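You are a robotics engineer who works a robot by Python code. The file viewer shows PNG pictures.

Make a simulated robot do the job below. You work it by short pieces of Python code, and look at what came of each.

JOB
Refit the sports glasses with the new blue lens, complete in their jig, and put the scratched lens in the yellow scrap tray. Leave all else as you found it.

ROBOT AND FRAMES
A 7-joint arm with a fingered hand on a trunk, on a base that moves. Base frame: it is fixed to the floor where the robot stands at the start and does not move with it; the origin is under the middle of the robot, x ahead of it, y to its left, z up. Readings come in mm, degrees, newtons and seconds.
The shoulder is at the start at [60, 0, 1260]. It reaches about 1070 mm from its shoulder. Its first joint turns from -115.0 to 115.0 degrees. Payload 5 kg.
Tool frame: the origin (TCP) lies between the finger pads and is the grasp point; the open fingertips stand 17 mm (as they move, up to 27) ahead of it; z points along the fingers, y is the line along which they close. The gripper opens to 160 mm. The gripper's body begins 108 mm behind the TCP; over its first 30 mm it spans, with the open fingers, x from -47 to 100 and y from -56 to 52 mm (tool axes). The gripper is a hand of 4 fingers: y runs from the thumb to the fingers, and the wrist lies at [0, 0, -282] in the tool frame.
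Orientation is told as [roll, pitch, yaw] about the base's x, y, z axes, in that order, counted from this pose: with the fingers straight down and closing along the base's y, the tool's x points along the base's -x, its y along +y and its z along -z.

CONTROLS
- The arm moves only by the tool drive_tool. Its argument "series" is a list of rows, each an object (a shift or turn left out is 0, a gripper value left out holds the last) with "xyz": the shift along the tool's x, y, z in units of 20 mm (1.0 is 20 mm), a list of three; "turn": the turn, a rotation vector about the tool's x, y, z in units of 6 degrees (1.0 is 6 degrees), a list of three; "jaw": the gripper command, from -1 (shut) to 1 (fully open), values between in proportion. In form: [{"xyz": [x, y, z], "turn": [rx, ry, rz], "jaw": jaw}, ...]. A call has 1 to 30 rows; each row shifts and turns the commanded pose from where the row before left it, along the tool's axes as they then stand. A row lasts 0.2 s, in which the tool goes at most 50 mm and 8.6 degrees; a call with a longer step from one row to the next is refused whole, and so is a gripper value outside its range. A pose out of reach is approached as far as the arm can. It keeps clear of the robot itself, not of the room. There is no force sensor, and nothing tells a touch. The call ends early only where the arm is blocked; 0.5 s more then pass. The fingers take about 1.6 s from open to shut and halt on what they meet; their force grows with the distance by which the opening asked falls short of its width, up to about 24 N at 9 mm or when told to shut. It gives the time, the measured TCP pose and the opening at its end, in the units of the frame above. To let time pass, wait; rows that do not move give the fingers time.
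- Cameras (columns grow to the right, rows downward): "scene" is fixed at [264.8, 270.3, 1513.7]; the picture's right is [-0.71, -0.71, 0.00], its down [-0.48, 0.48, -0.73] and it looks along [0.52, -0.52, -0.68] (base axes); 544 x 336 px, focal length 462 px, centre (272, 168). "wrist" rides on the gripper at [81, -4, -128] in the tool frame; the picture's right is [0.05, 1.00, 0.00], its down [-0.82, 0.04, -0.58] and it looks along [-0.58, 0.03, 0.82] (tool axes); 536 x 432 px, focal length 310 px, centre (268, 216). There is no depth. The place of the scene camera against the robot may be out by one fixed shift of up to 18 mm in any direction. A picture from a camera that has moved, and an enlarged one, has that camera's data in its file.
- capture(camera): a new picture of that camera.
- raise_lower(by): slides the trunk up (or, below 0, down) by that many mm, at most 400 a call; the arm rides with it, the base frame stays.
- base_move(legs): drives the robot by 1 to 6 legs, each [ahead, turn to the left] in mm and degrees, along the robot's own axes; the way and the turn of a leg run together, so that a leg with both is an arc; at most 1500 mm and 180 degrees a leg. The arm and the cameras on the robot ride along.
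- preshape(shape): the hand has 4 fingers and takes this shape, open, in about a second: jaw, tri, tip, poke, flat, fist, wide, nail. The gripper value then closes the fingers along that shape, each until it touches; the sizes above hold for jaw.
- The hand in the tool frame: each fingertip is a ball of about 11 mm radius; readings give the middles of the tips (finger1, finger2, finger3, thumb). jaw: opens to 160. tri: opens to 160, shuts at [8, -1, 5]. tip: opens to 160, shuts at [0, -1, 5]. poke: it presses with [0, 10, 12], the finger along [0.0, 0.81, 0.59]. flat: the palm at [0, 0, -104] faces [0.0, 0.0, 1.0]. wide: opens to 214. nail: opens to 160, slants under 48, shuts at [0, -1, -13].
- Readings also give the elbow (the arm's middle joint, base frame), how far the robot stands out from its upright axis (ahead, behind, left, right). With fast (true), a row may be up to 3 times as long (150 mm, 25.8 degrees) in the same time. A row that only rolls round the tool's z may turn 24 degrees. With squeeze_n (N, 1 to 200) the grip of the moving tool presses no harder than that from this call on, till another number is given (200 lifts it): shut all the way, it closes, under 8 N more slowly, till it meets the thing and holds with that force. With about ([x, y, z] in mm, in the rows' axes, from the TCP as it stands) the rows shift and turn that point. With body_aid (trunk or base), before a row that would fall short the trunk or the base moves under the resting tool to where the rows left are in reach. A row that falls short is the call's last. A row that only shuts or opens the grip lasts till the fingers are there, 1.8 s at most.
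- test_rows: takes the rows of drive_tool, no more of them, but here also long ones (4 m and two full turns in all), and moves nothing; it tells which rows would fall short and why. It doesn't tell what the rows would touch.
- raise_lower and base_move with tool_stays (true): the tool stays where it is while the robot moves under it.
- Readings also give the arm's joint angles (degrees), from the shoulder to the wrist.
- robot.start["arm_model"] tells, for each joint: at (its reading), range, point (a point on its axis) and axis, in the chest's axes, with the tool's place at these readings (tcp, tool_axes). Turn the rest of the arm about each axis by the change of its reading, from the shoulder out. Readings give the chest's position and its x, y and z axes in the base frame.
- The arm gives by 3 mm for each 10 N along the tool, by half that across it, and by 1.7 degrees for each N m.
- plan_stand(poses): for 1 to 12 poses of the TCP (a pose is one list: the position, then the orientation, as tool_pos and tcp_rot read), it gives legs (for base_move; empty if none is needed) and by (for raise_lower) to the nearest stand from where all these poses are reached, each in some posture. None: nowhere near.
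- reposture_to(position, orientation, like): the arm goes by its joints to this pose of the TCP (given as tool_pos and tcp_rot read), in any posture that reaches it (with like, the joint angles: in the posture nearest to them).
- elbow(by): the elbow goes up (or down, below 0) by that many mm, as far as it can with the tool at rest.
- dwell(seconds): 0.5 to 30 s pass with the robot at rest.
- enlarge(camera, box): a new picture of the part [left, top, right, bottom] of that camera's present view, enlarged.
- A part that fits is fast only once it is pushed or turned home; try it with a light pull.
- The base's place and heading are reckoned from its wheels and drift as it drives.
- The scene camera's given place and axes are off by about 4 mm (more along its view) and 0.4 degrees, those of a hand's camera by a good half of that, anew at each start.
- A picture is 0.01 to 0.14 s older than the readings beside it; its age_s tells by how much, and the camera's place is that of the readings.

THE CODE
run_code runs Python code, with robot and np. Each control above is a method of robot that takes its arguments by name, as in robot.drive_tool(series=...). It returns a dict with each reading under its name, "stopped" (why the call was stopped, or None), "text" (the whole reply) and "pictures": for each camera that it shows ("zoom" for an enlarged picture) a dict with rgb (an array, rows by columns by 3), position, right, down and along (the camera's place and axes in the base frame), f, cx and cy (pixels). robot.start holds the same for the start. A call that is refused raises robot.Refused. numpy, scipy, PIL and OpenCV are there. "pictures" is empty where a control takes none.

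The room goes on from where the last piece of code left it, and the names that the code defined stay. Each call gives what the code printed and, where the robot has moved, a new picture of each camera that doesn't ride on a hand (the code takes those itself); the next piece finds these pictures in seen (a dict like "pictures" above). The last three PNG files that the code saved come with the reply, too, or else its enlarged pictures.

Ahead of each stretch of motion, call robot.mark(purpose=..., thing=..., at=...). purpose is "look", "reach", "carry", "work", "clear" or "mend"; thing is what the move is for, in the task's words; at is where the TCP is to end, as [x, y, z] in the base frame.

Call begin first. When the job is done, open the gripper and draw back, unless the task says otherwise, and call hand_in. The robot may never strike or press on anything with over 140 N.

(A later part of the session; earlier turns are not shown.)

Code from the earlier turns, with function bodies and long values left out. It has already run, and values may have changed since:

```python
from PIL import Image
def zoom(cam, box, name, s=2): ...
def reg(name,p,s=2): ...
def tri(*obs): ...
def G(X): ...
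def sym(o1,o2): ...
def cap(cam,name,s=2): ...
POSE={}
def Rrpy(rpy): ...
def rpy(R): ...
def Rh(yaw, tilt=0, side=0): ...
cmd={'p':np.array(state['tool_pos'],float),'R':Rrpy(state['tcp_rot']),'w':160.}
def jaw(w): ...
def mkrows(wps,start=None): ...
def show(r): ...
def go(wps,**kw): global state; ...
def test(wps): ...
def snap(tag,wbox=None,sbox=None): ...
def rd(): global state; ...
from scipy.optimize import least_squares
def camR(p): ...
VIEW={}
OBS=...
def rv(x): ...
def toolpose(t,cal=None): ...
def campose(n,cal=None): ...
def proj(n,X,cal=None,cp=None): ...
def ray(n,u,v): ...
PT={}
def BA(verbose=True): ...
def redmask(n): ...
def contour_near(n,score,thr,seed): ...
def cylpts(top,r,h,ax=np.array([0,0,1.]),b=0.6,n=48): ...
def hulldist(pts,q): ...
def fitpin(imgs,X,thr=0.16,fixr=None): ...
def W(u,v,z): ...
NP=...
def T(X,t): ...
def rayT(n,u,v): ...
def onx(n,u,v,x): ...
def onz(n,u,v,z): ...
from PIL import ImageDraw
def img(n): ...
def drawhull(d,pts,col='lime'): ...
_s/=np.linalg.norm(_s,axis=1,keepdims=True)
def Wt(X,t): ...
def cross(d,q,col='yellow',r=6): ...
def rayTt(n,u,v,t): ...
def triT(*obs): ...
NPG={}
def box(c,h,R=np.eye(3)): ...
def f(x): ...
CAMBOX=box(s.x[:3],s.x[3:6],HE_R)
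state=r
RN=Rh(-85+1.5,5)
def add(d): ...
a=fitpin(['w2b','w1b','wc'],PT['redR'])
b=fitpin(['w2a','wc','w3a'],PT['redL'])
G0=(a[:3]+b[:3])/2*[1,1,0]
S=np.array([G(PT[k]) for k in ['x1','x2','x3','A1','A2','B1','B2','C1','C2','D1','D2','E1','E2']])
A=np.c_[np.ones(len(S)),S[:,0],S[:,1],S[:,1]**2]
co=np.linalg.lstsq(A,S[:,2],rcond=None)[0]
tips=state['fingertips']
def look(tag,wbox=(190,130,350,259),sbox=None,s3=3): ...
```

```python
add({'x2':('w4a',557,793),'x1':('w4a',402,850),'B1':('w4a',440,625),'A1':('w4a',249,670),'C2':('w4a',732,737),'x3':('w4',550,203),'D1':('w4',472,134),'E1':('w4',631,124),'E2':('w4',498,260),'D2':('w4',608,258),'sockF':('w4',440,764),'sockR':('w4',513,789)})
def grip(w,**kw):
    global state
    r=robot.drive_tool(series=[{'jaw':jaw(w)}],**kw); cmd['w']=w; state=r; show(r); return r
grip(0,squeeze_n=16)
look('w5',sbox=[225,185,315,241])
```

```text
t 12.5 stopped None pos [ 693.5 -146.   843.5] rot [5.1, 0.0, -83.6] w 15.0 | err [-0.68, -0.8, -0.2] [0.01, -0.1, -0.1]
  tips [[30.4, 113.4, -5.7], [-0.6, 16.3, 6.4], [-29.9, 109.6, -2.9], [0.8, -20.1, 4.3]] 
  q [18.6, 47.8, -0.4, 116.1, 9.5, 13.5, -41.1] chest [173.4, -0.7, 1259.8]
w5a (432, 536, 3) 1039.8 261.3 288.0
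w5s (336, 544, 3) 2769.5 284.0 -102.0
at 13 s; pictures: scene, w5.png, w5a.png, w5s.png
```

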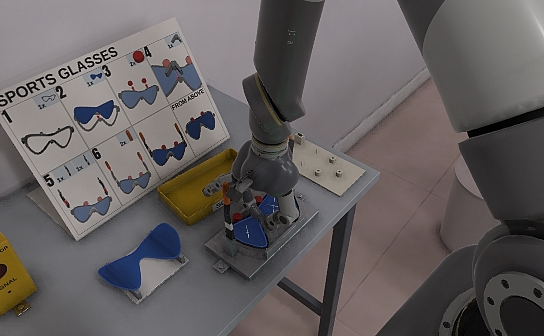

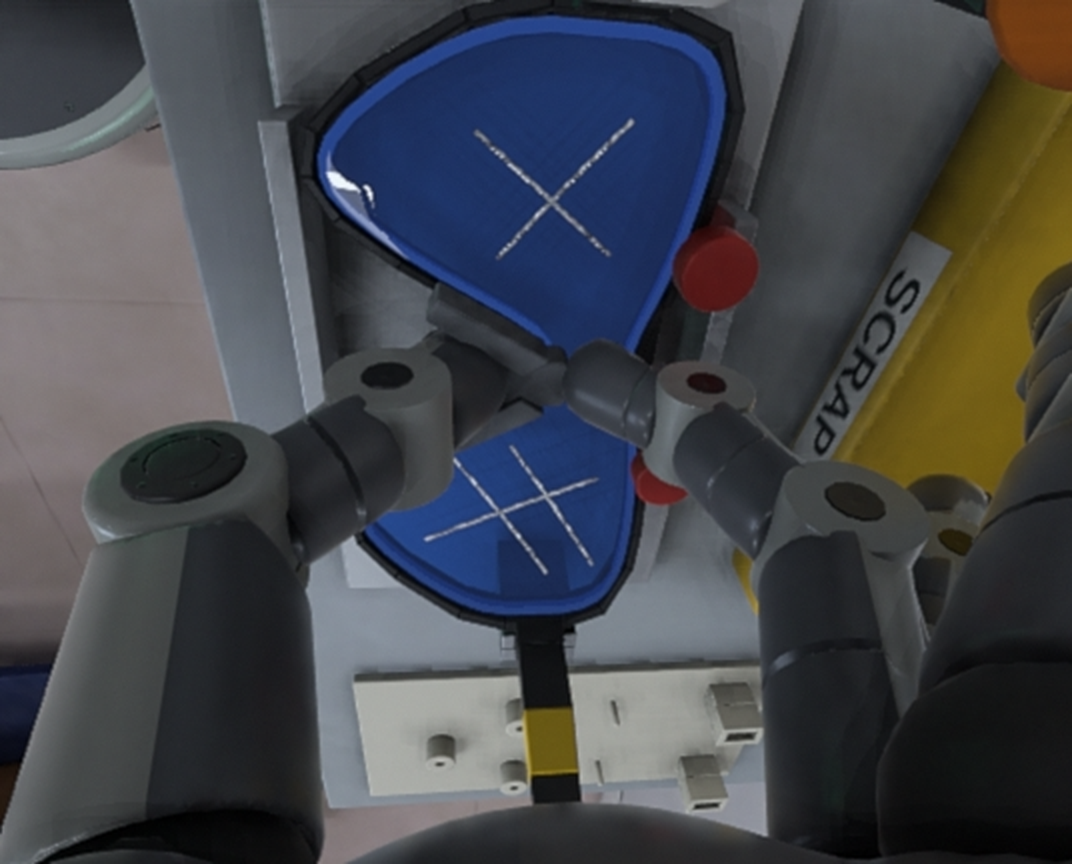

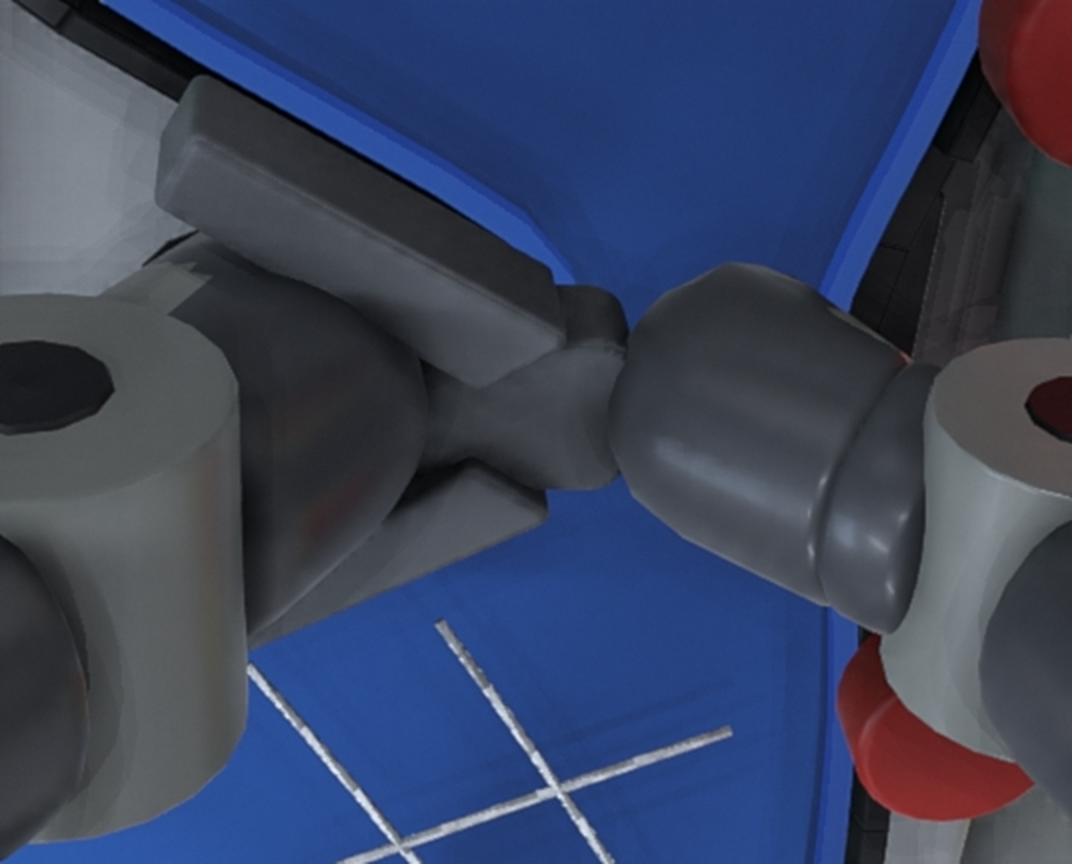

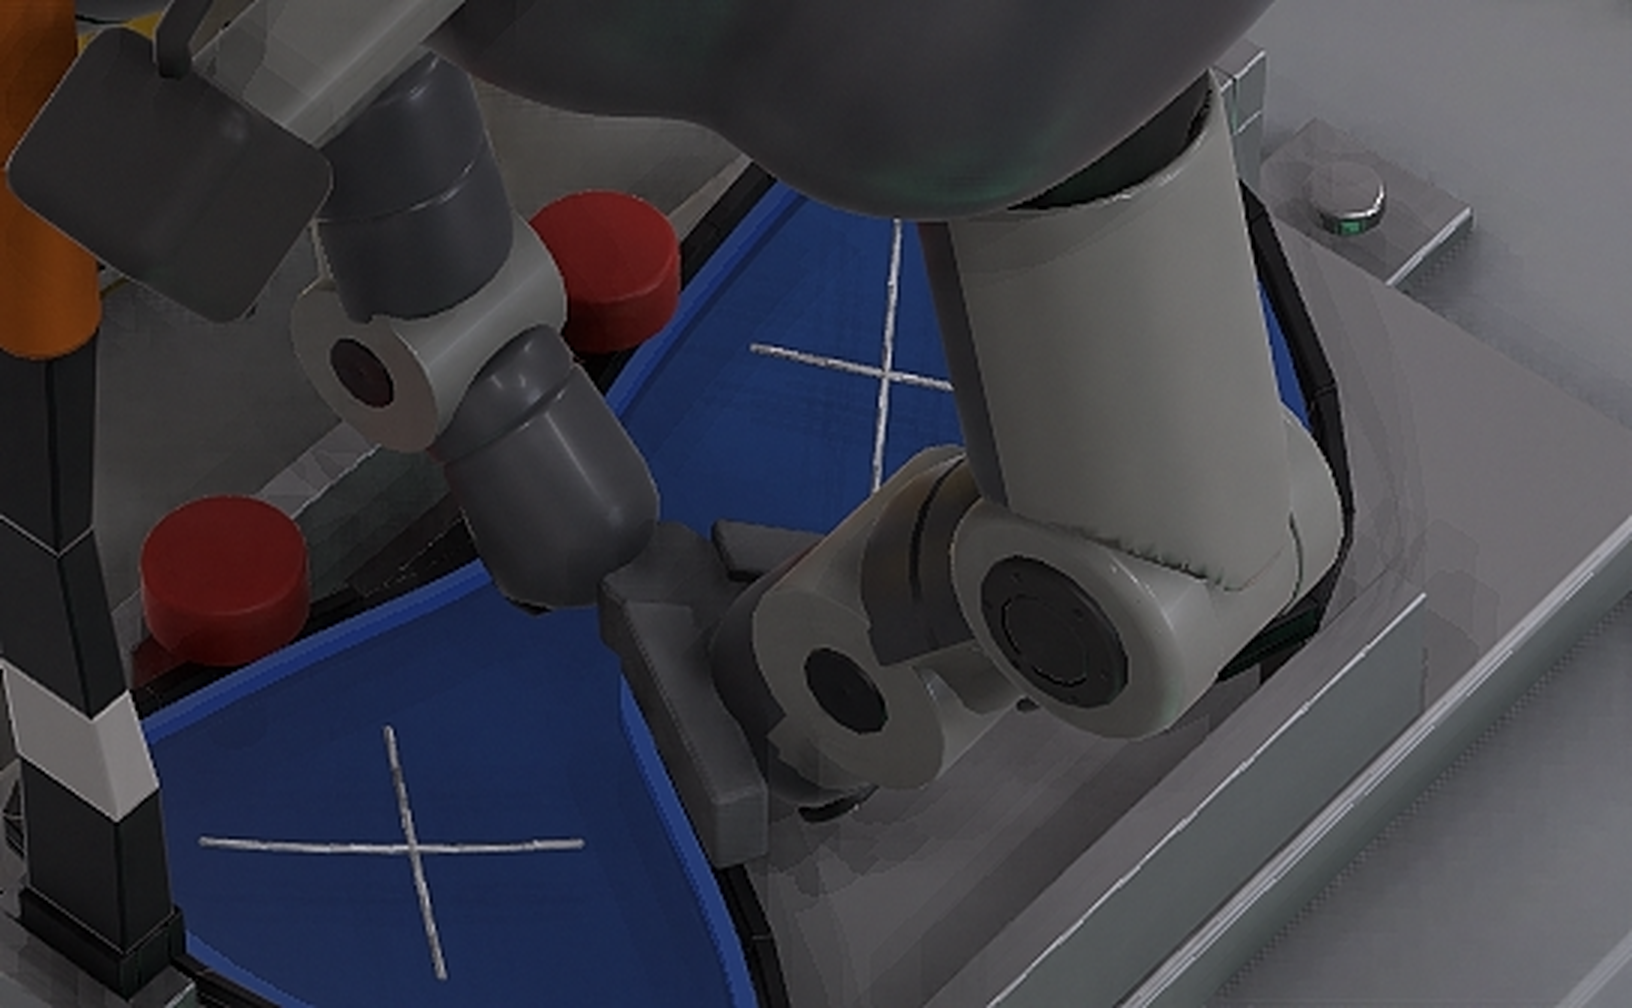

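```python
robot.mark(purpose='work',thing='nose piece of the glasses',at=list(W(-39.5,0,858)))
go([(W(-39.5,0,858),RN,None,2.5)])
look('w6',sbox=[225,185,315,241])
```

```text
t 14.2 stopped None pos [ 695.5 -145.1  857.6] rot [5.2, 0.1, -83.7] w 9.5 | err [1.32, 0.1, -0.4] [0.12, -0.19, -0.2]
  tips [[30.0, 94.9, 3.3], [0.2, 4.7, 2.0], [-30.1, 95.2, 4.3], [0.9, -10.5, 1.2]] 
  q [18.3, 45.8, -0.8, 116.8, 9.0, 15.1, -41.2] chest [173.2, -0.7, 1259.8]
w6a (432, 536, 3) 1039.8 261.3 288.0
w6s (336, 544, 3) 2769.5 284.0 -102.0
at 14 s; pictures: scene, w6.png, w6a.png, w6s.png
```

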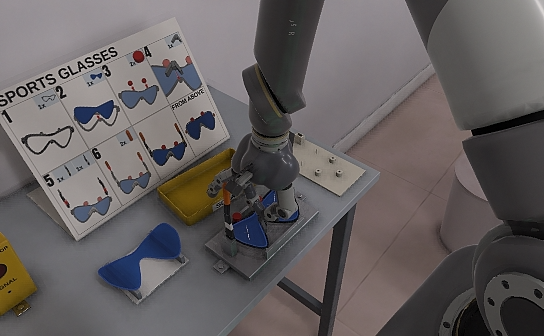

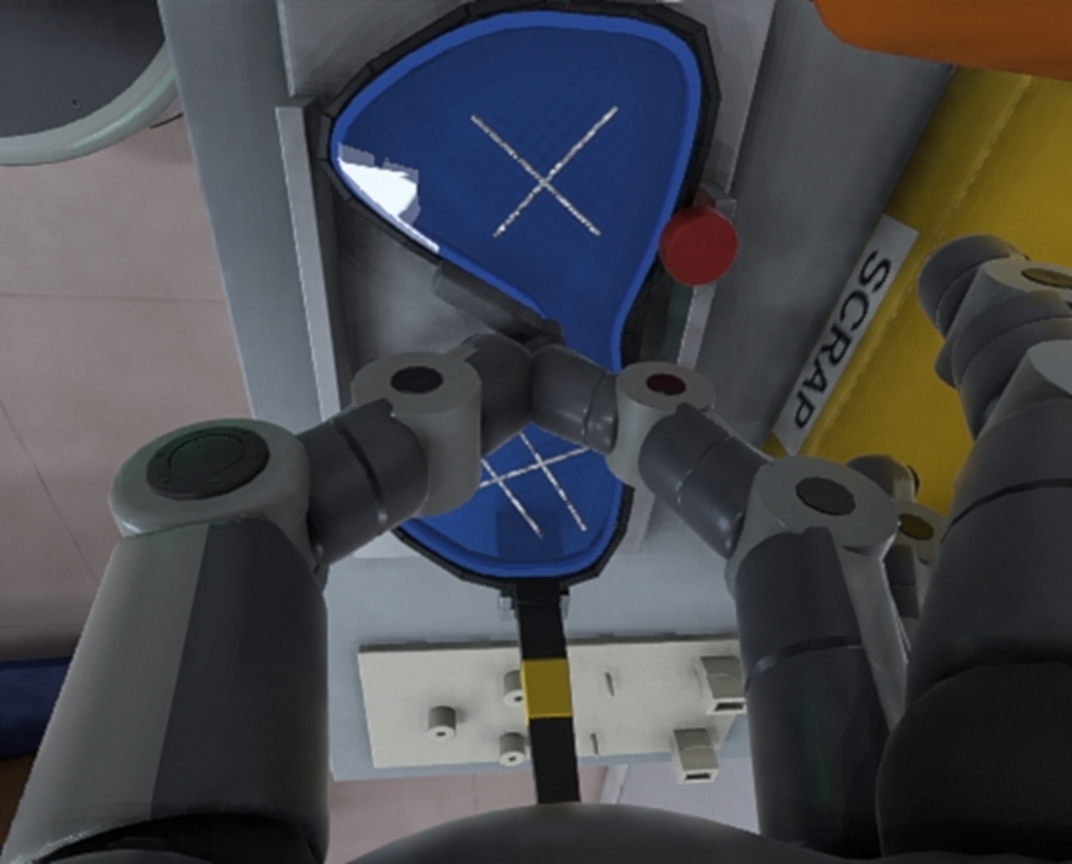

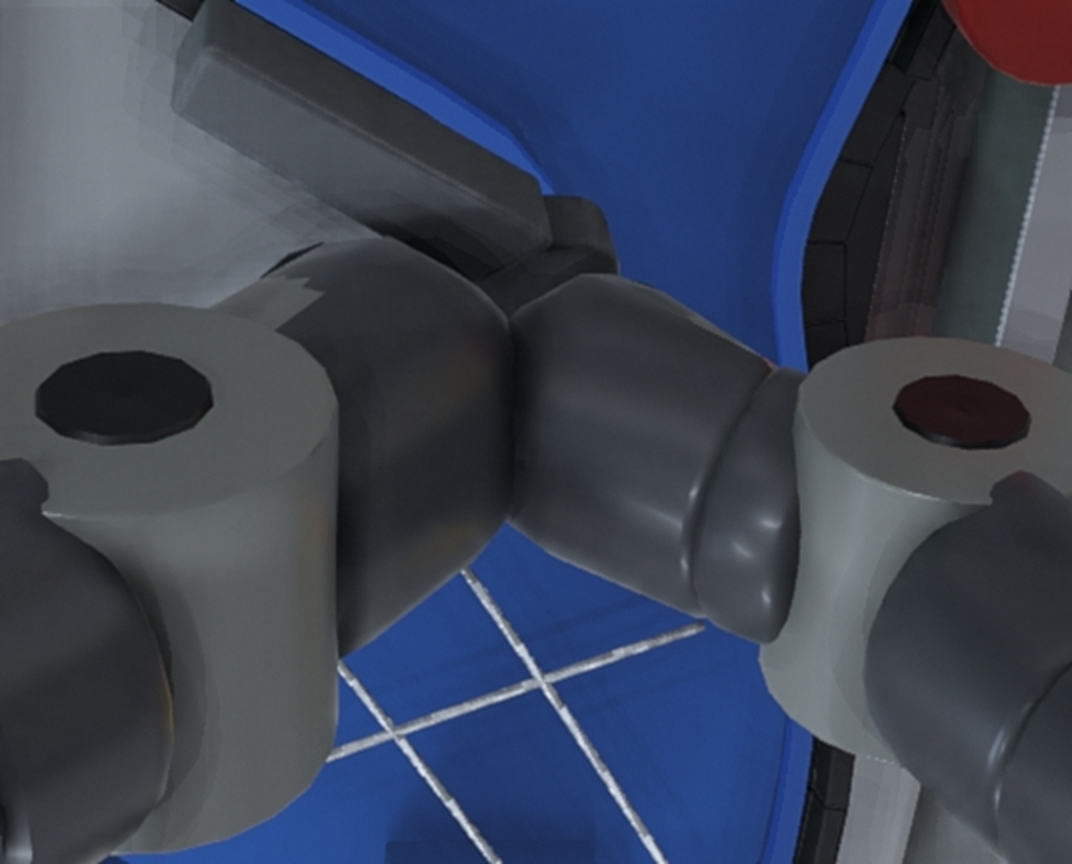

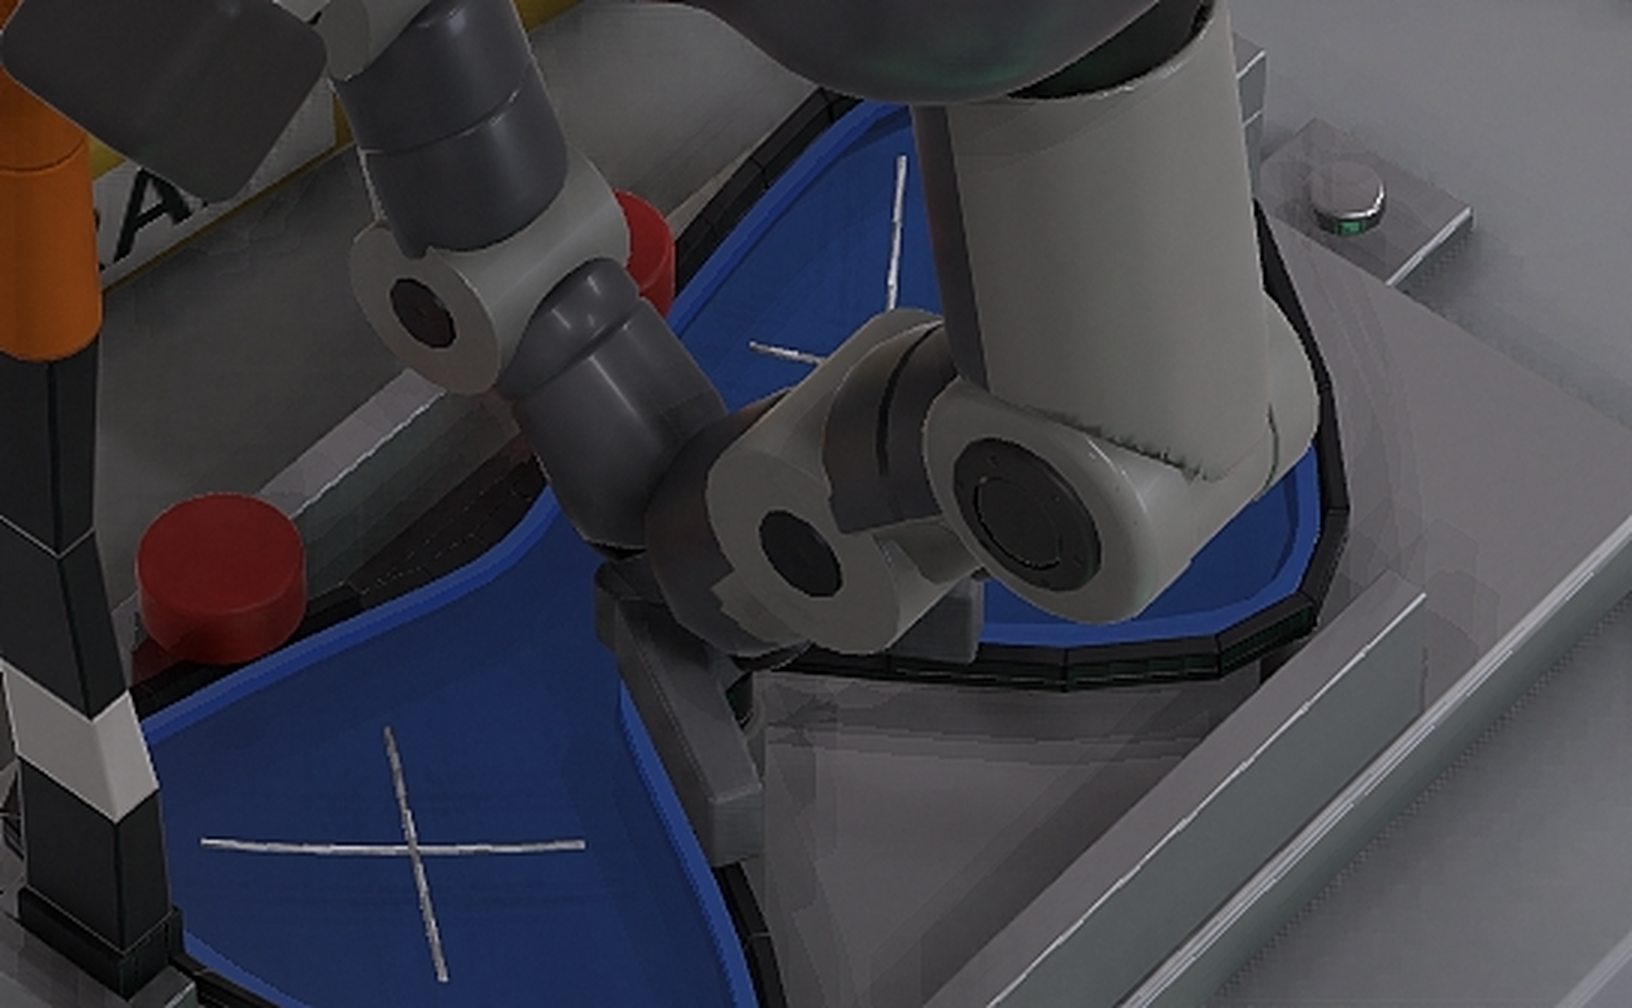

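```python
add({'x2':('w6a',541,682),'x1':('w6a',393,733),'C2':('w6a',704,627),'x3':('w6',544,182),'D1':('w6',471,117),'E1':('w6',616,107),'E2':('w6',495,236),'D2':('w6',599,235),'sockF':('w6',441,731),'sockR':('w6',512,759),'hc2':('w6',359,652)})
add({'hc2':('w4',355,682)})
for t in ('w2','w3','w4','w6'):
    if 'c0' not in POSE[t]:
        POSE[t]['c0']=POSE[t]['cmdp'].copy(); POSE[t]['cmdp']=0.3*POSE[t]['cmdp']+0.7*POSE[t]['p']
BA(False)
def regeo():
    global G0
    a=fitpin(['w2b','w1b','wc'],PT['redR']); b=fitpin(['w2a','wc','w3a'],PT['redL'])
    PT['redR']=a[:3]; PT['redL']=b[:3]
    G0=(a[:3]+b[:3])/2*[1,1,0]; print(G0,G(a[:3]),G(b[:3]))
    for k,o in NP.items():
        X,res=tri(*o); NPG[k]=G(X)
    print({k:v for k,v in NPG.items() if 'blk' in k or 'root out' in k})
    S=np.array([G(PT[k]) for k in ['x1','x2','x3','A1','A2','B1','B2','C1','C2','D1','D2','E1','E2']])
    A=np.c_[np.ones(len(S)),S[:,0],S[:,1],S[:,1]**2]; co=np.linalg.lstsq(A,S[:,2],rcond=None)[0]; print('lens surf',co.tolist())
regeo()
print('f2 dist',triT(('w1',947,411,'w1'),('f1',609,322,'w0')))
for t in ('w3','w4','w6'): print(t,G(toolpose(t)[0]),'cmd',G(POSE[t]['c0']),'read',G(POSE[t]['p']))
def ballfit(n,pts,x=0.3,r=None):
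    pts=np.array(pts,float); rs=[rayT(n,*q) for q in pts]
    def f(v):
        c=np.array([x,v[0],v[1]]); return [np.linalg.norm(np.cross(c-o,d))-(r or v[2]) for o,d in rs]
    s=least_squares(f,[onx(n,*pts.mean(0),x)[1],4,10.5]); return s.x,s.fun
print(ballfit('w4a',[(733,420),(738,370),(755,335),(790,297),(830,277),(865,266),(742,470),(757,497)],r=10.3))
c,_=ballfit('w4a',[(733,420),(738,370),(755,335),(790,297),(830,277),(865,266),(742,470),(757,497)],r=10.3)
print('f2 ball in G',G(Wt([0.3,c[0],c[1]],'w4')))
```

```text
he [-1.11  0.68 -0.45 -0.09  0.    0.06] sc [-0.69 -7.7  -4.39  0.48  0.18 -0.33]
w0 [ 2.13  0.96 -0.24  0.03  0.04  0.15]
w1 [ 0.01  0.07  0.18 -0.03  0.03  0.03]
w2 [-0.19 -0.82  0.15 -0.13  0.1   0.  ]
w3 [ 0.4   0.69  0.21 -0.01 -0.28 -0.04]
w4 [ 0.35  0.64 -0.48  0.05  0.06 -0.05]
w6 [-0.66 -0.58  0.12 -0.05  0.07 -0.05]
[ 735.94 -171.93  844.43    8.83    8.77] 1.4436739888931962
[ 730.56 -112.02  844.52    8.84    8.91] 1.8344064791357584
[ 733.25 -141.97    0.  ] [  0.07 -30.08 844.43] [ -0.07  30.08 844.52]
{'Rw root out': array([-36.95,  -7.51, 844.41]), 'Lw root out': array([-36.98,   7.46, 844.5 ]), 'blk front': array([-47.71,  -0.24, 842.24]), 'blk back': array([-31.19,   0.09, 842.75]), 'blk front bottom': array([-47.98,  -0.1 , 833.59])}
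lens surf [829.966494705093, -0.004683249977802967, -0.00010707732271702802, 0.0038421788596805276]
f2 dist (array([ 11.31,  86.69, -21.77]), array([0.15, 0.15]))
w3 [-41.16   1.02 889.93] cmd [-40.97   0.94 890.  ] read [-41.9    0.13 889.6 ]
w4 [-39.17   0.41 843.01] cmd [-39.2   0.2 843.7] read [-39.73  -0.36 843.4 ]
w6 [-38.98  -0.34 857.84] cmd [-39.2   0.2 858. ] read [-37.88   0.18 857.6 ]
(array([26.06,  3.22, 10.5 ]), array([-0.17, -0.1 , -0.13, -0.02,  0.01,  0.38,  0.15,  0.28]))
f2 ball in G [-12.95   1.38 842.04]
at 14 s; pictures: none, as the robot has not moved
```

```python
robot.mark(purpose='mend',thing='nose piece of the glasses',at=list(W(-39.2,0,842.4)))
grip(27,squeeze_n=200)
go([(W(-39.2,0,846),RN,None,6),(W(-39.2,0,842.4),RN,None,4)])
look('w7',sbox=None)
grip(0)
look('w8',sbox=[225,185,315,241])
import os
for f_ in ('w7.png','w8.png'): os.remove(f_)
```

```text
t 15.2 stopped None pos [ 695.7 -145.1  857.4] rot [5.2, 0.1, -83.7] w 27.7 | err [1.52, 0.1, -0.6] [0.12, -0.19, -0.2]
  tips [[30.2, 124.3, -13.5], [-0.2, 24.4, 5.8], [-30.1, 122.1, -12.9], [-0.1, -26.0, 3.7]] 
  q [18.3, 45.8, -0.8, 116.8, 9.0, 15.1, -41.2] chest [173.4, -0.7, 1259.8]
t 16.3 stopped None pos [ 695.  -144.7  843. ] rot [5.2, 0.2, -83.7] w 28.5 | err [0.8, 0.69, 0.6] [0.22, -0.18, -0.2]
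  tips [[30.2, 124.3, -13.5], [0.0, 23.7, 5.7], [-29.9, 121.9, -11.5], [-0.1, -26.0, 3.7]] 
  q [18.7, 48.0, -0.3, 116.0, 9.4, 13.5, -40.9] chest [173.3, -0.6, 1259.9]
w7a (432, 536, 3) 1039.8 261.3 288.0
t 17.6 stopped None pos [ 694.6 -144.7  843. ] rot [5.3, 0.2, -83.7] w 16.8 | err [0.4, 0.69, 0.6] [0.23, -0.28, -0.2]
  tips [[29.4, 122.5, -13.2], [0.6, 15.2, 5.4], [-30.4, 120.3, -10.3], [0.3, -19.9, 2.7]] 
  q [18.8, 48.0, -0.2, 116.1, 9.4, 13.3, -41.0] chest [173.4, -0.7, 1259.8]
w8a (432, 536, 3) 1039.8 261.3 288.0
w8s (336, 544, 3) 2769.5 284.0 -102.0
at 18 s; pictures: scene, w7a.png, w8a.png, w8s.png
```

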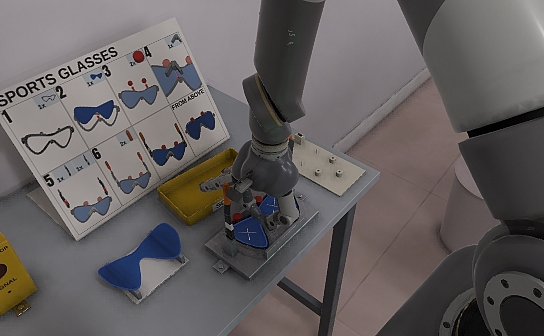

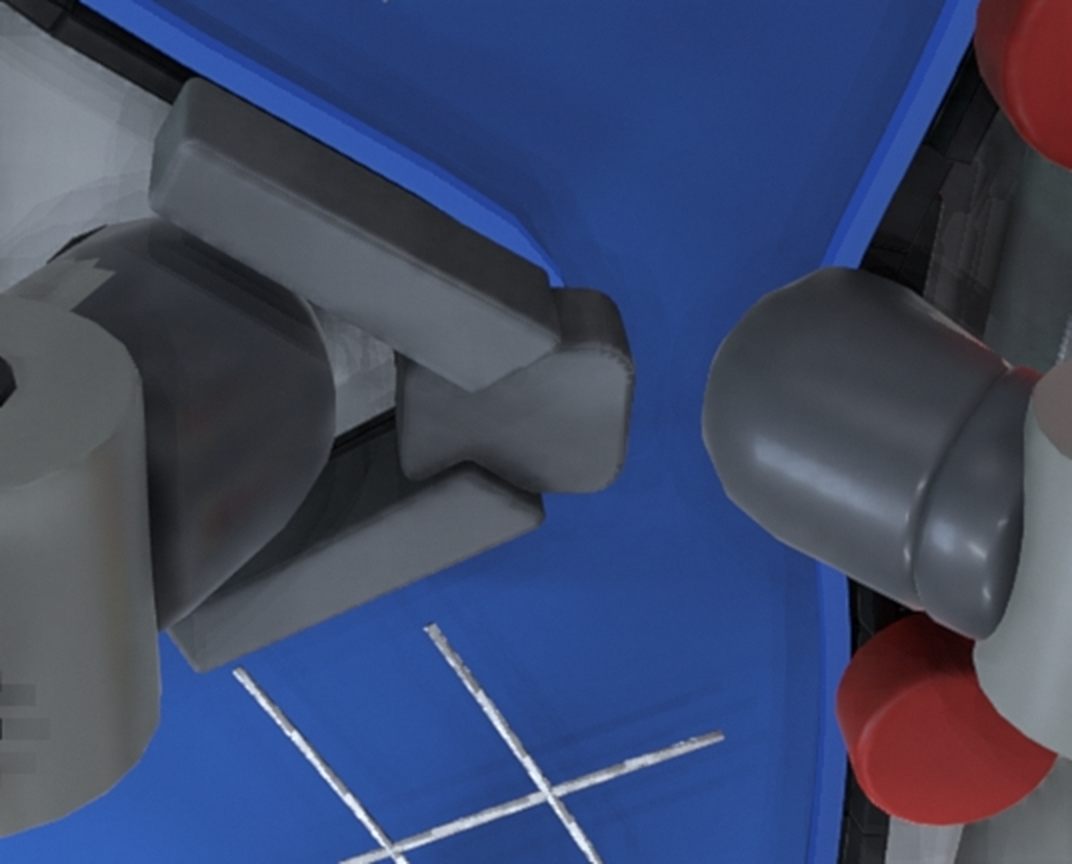

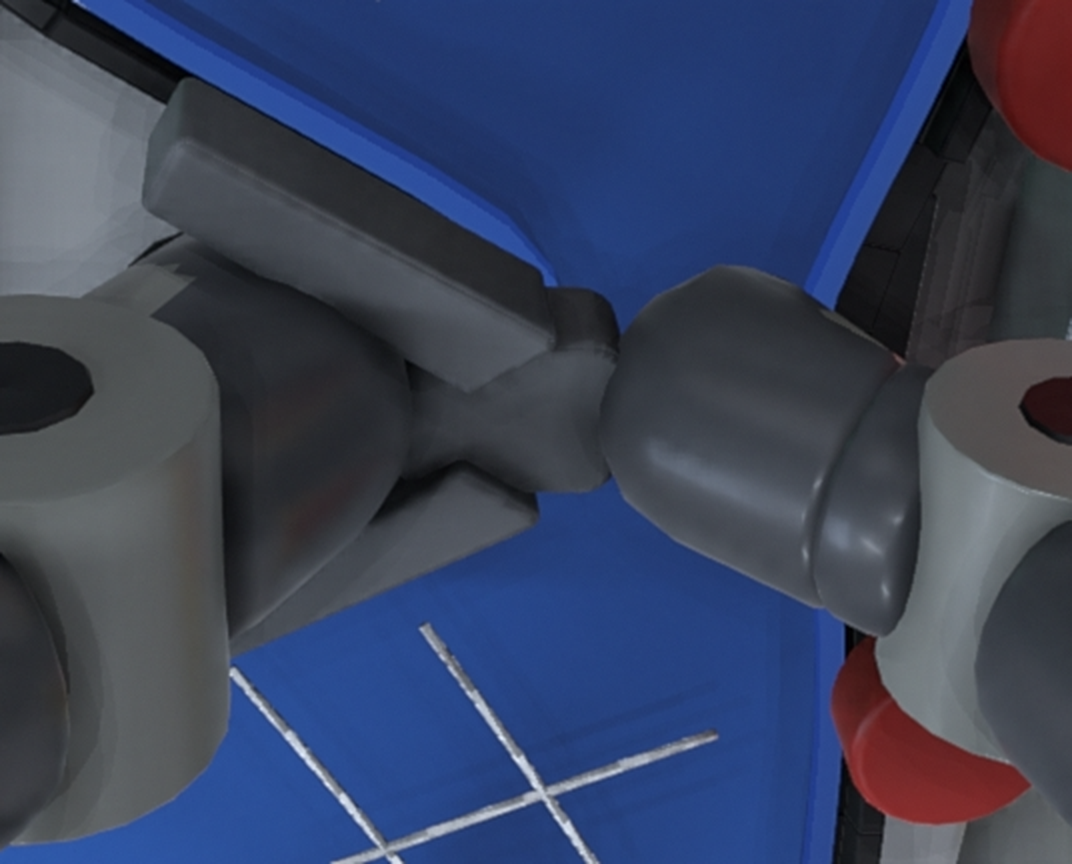

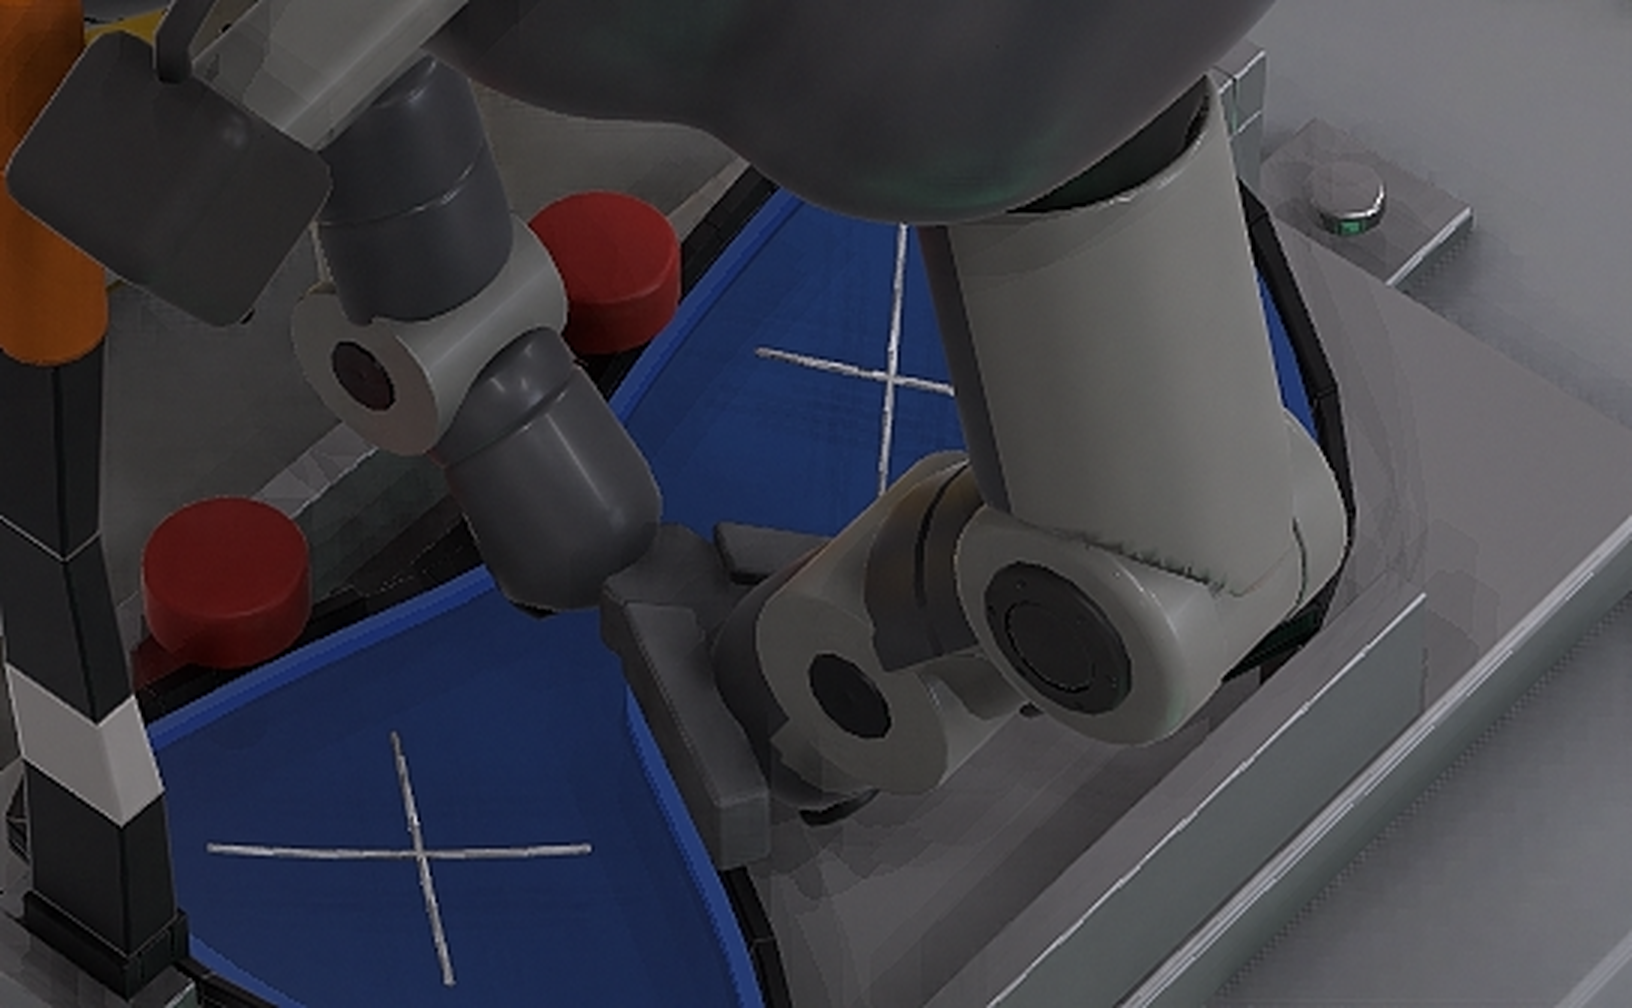

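```python
r=rd(); print(r['text'])
```

```text
t 18.1 stopped None pos [ 693.9 -146.   842.5] rot [5.2, 0.2, -83.7] w 16.0 | err [-0.3, -0.61, 0.1] [0.22, -0.18, -0.2]
  tips [[29.7, 106.9, -1.5], [0.6, 15.2, 5.4], [-30.7, 106.5, -2.2], [0.3, -18.8, 3.4]] 
  q [18.8, 48.0, -0.2, 116.1, 9.4, 13.3, -41.0] chest [173.3, -0.7, 1259.8]
t: 18.1
tool_pos: [693.9, -146.0, 842.5]
tcp_rot: [5.2, 0.2, -83.7]
width: 16.0
shape: tip
fingertips: [[29.7, 106.9, -1.5], [0.6, 15.2, 5.4], [-30.7, 106.5, -2.2], [0.3, -18.8, 3.4]]
joint angles: [18.8, 48.0, -0.2, 116.1, 9.4, 13.3, -41.0]
elbow: [534.4, -100.5, 1491.3]
trunk travel left (down, up): [-869.0, 121.0]
robot x, y, heading: [171.5, -2.8, 0.2]
stands out: [645.0, 302.0, 345.0, 345.0]
chest position: [173.3, -0.7, 1259.8]
chest axes: [[1.0, 0.0018, 0.0], [-0.0018, 1.0, 0.0], [0.0, 0.0, 1.0]]
at 18 s; pictures: scene
```

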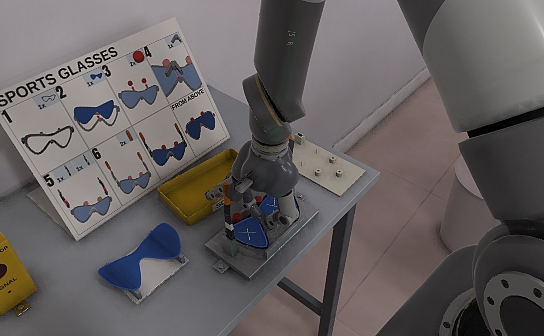

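```python
robot.mark(purpose='work',thing='nose piece of the glasses',at=list(W(-39.2,0,847)))
def pair(wbox=(200,140,340,253),sbox=(235,195,295,245)):
    w=robot.enlarge(camera='wrist',box=list(wbox))['pictures']['zoom']['rgb']
    s=robot.enlarge(camera='scene',box=list(sbox))['pictures']['zoom']['rgb']
    out=np.zeros((432+336,544,3),np.uint8); out[:432,:536]=w; out[432:]=s; return out
def strip(L,name): Image.fromarray(np.concatenate(L,1)).save(name)
L=[pair()]
for z in (844.6,846.8):
    go([(W(-39.2,0,z),RN,None,2.5)]); L.append(pair())
strip(L,'pull.png')
```

```text
t 18.6 stopped None pos [ 693.9 -145.7  843.5] rot [5.2, 0.1, -83.7] w 16.0 | err [-0.3, -0.31, -1.1] [0.12, -0.19, -0.2]
  tips [[30.0, 102.9, 1.8], [0.6, 15.2, 5.4], [-30.5, 98.0, 3.0], [0.3, -18.8, 3.4]] 
  q [18.7, 47.8, -0.3, 116.2, 9.3, 13.6, -40.9] chest [173.3, -0.6, 1259.8]
t 19.1 stopped None pos [ 694.9 -145.7  844.9] rot [5.2, 0.1, -83.7] w 16.0 | err [0.7, -0.31, -1.9] [0.12, -0.19, -0.2]
  tips [[30.0, 102.9, 1.8], [0.6, 15.2, 5.4], [-30.0, 95.0, 4.5], [0.3, -18.8, 3.4]] 
  q [18.6, 47.5, -0.4, 116.2, 9.2, 13.8, -41.0] chest [173.3, -0.6, 1259.8]
at 19 s; pictures: scene, pull.png
```

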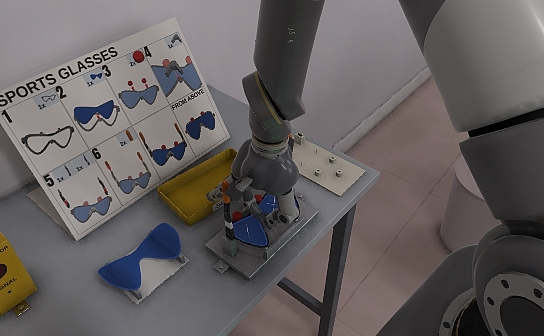

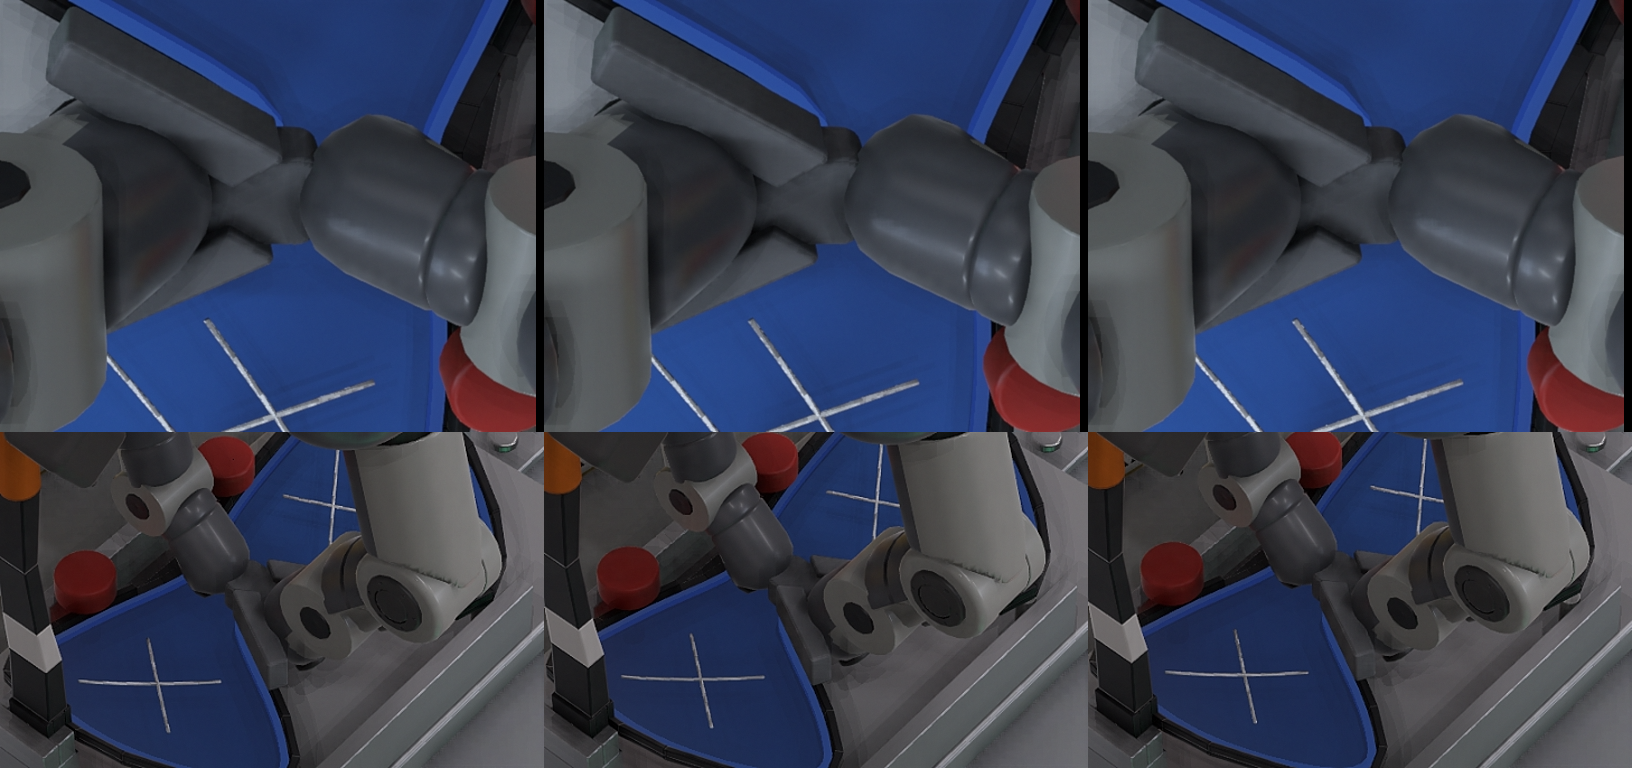

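```python
zoom('scene',[212,215,302,271],'jl',3); zoom('scene',[255,165,345,221],'jr',3)
zoom('wrist',[220,280,320,360],'jrw')
```

```text
jl (336, 544, 3) 2769.5 362.0 -282.0
jr (336, 544, 3) 2769.5 104.0 18.0
jrw (432, 536, 3) 1664.3 257.3 -341.4
at 19 s; pictures: jl.png, jr.png, jrw.png
```

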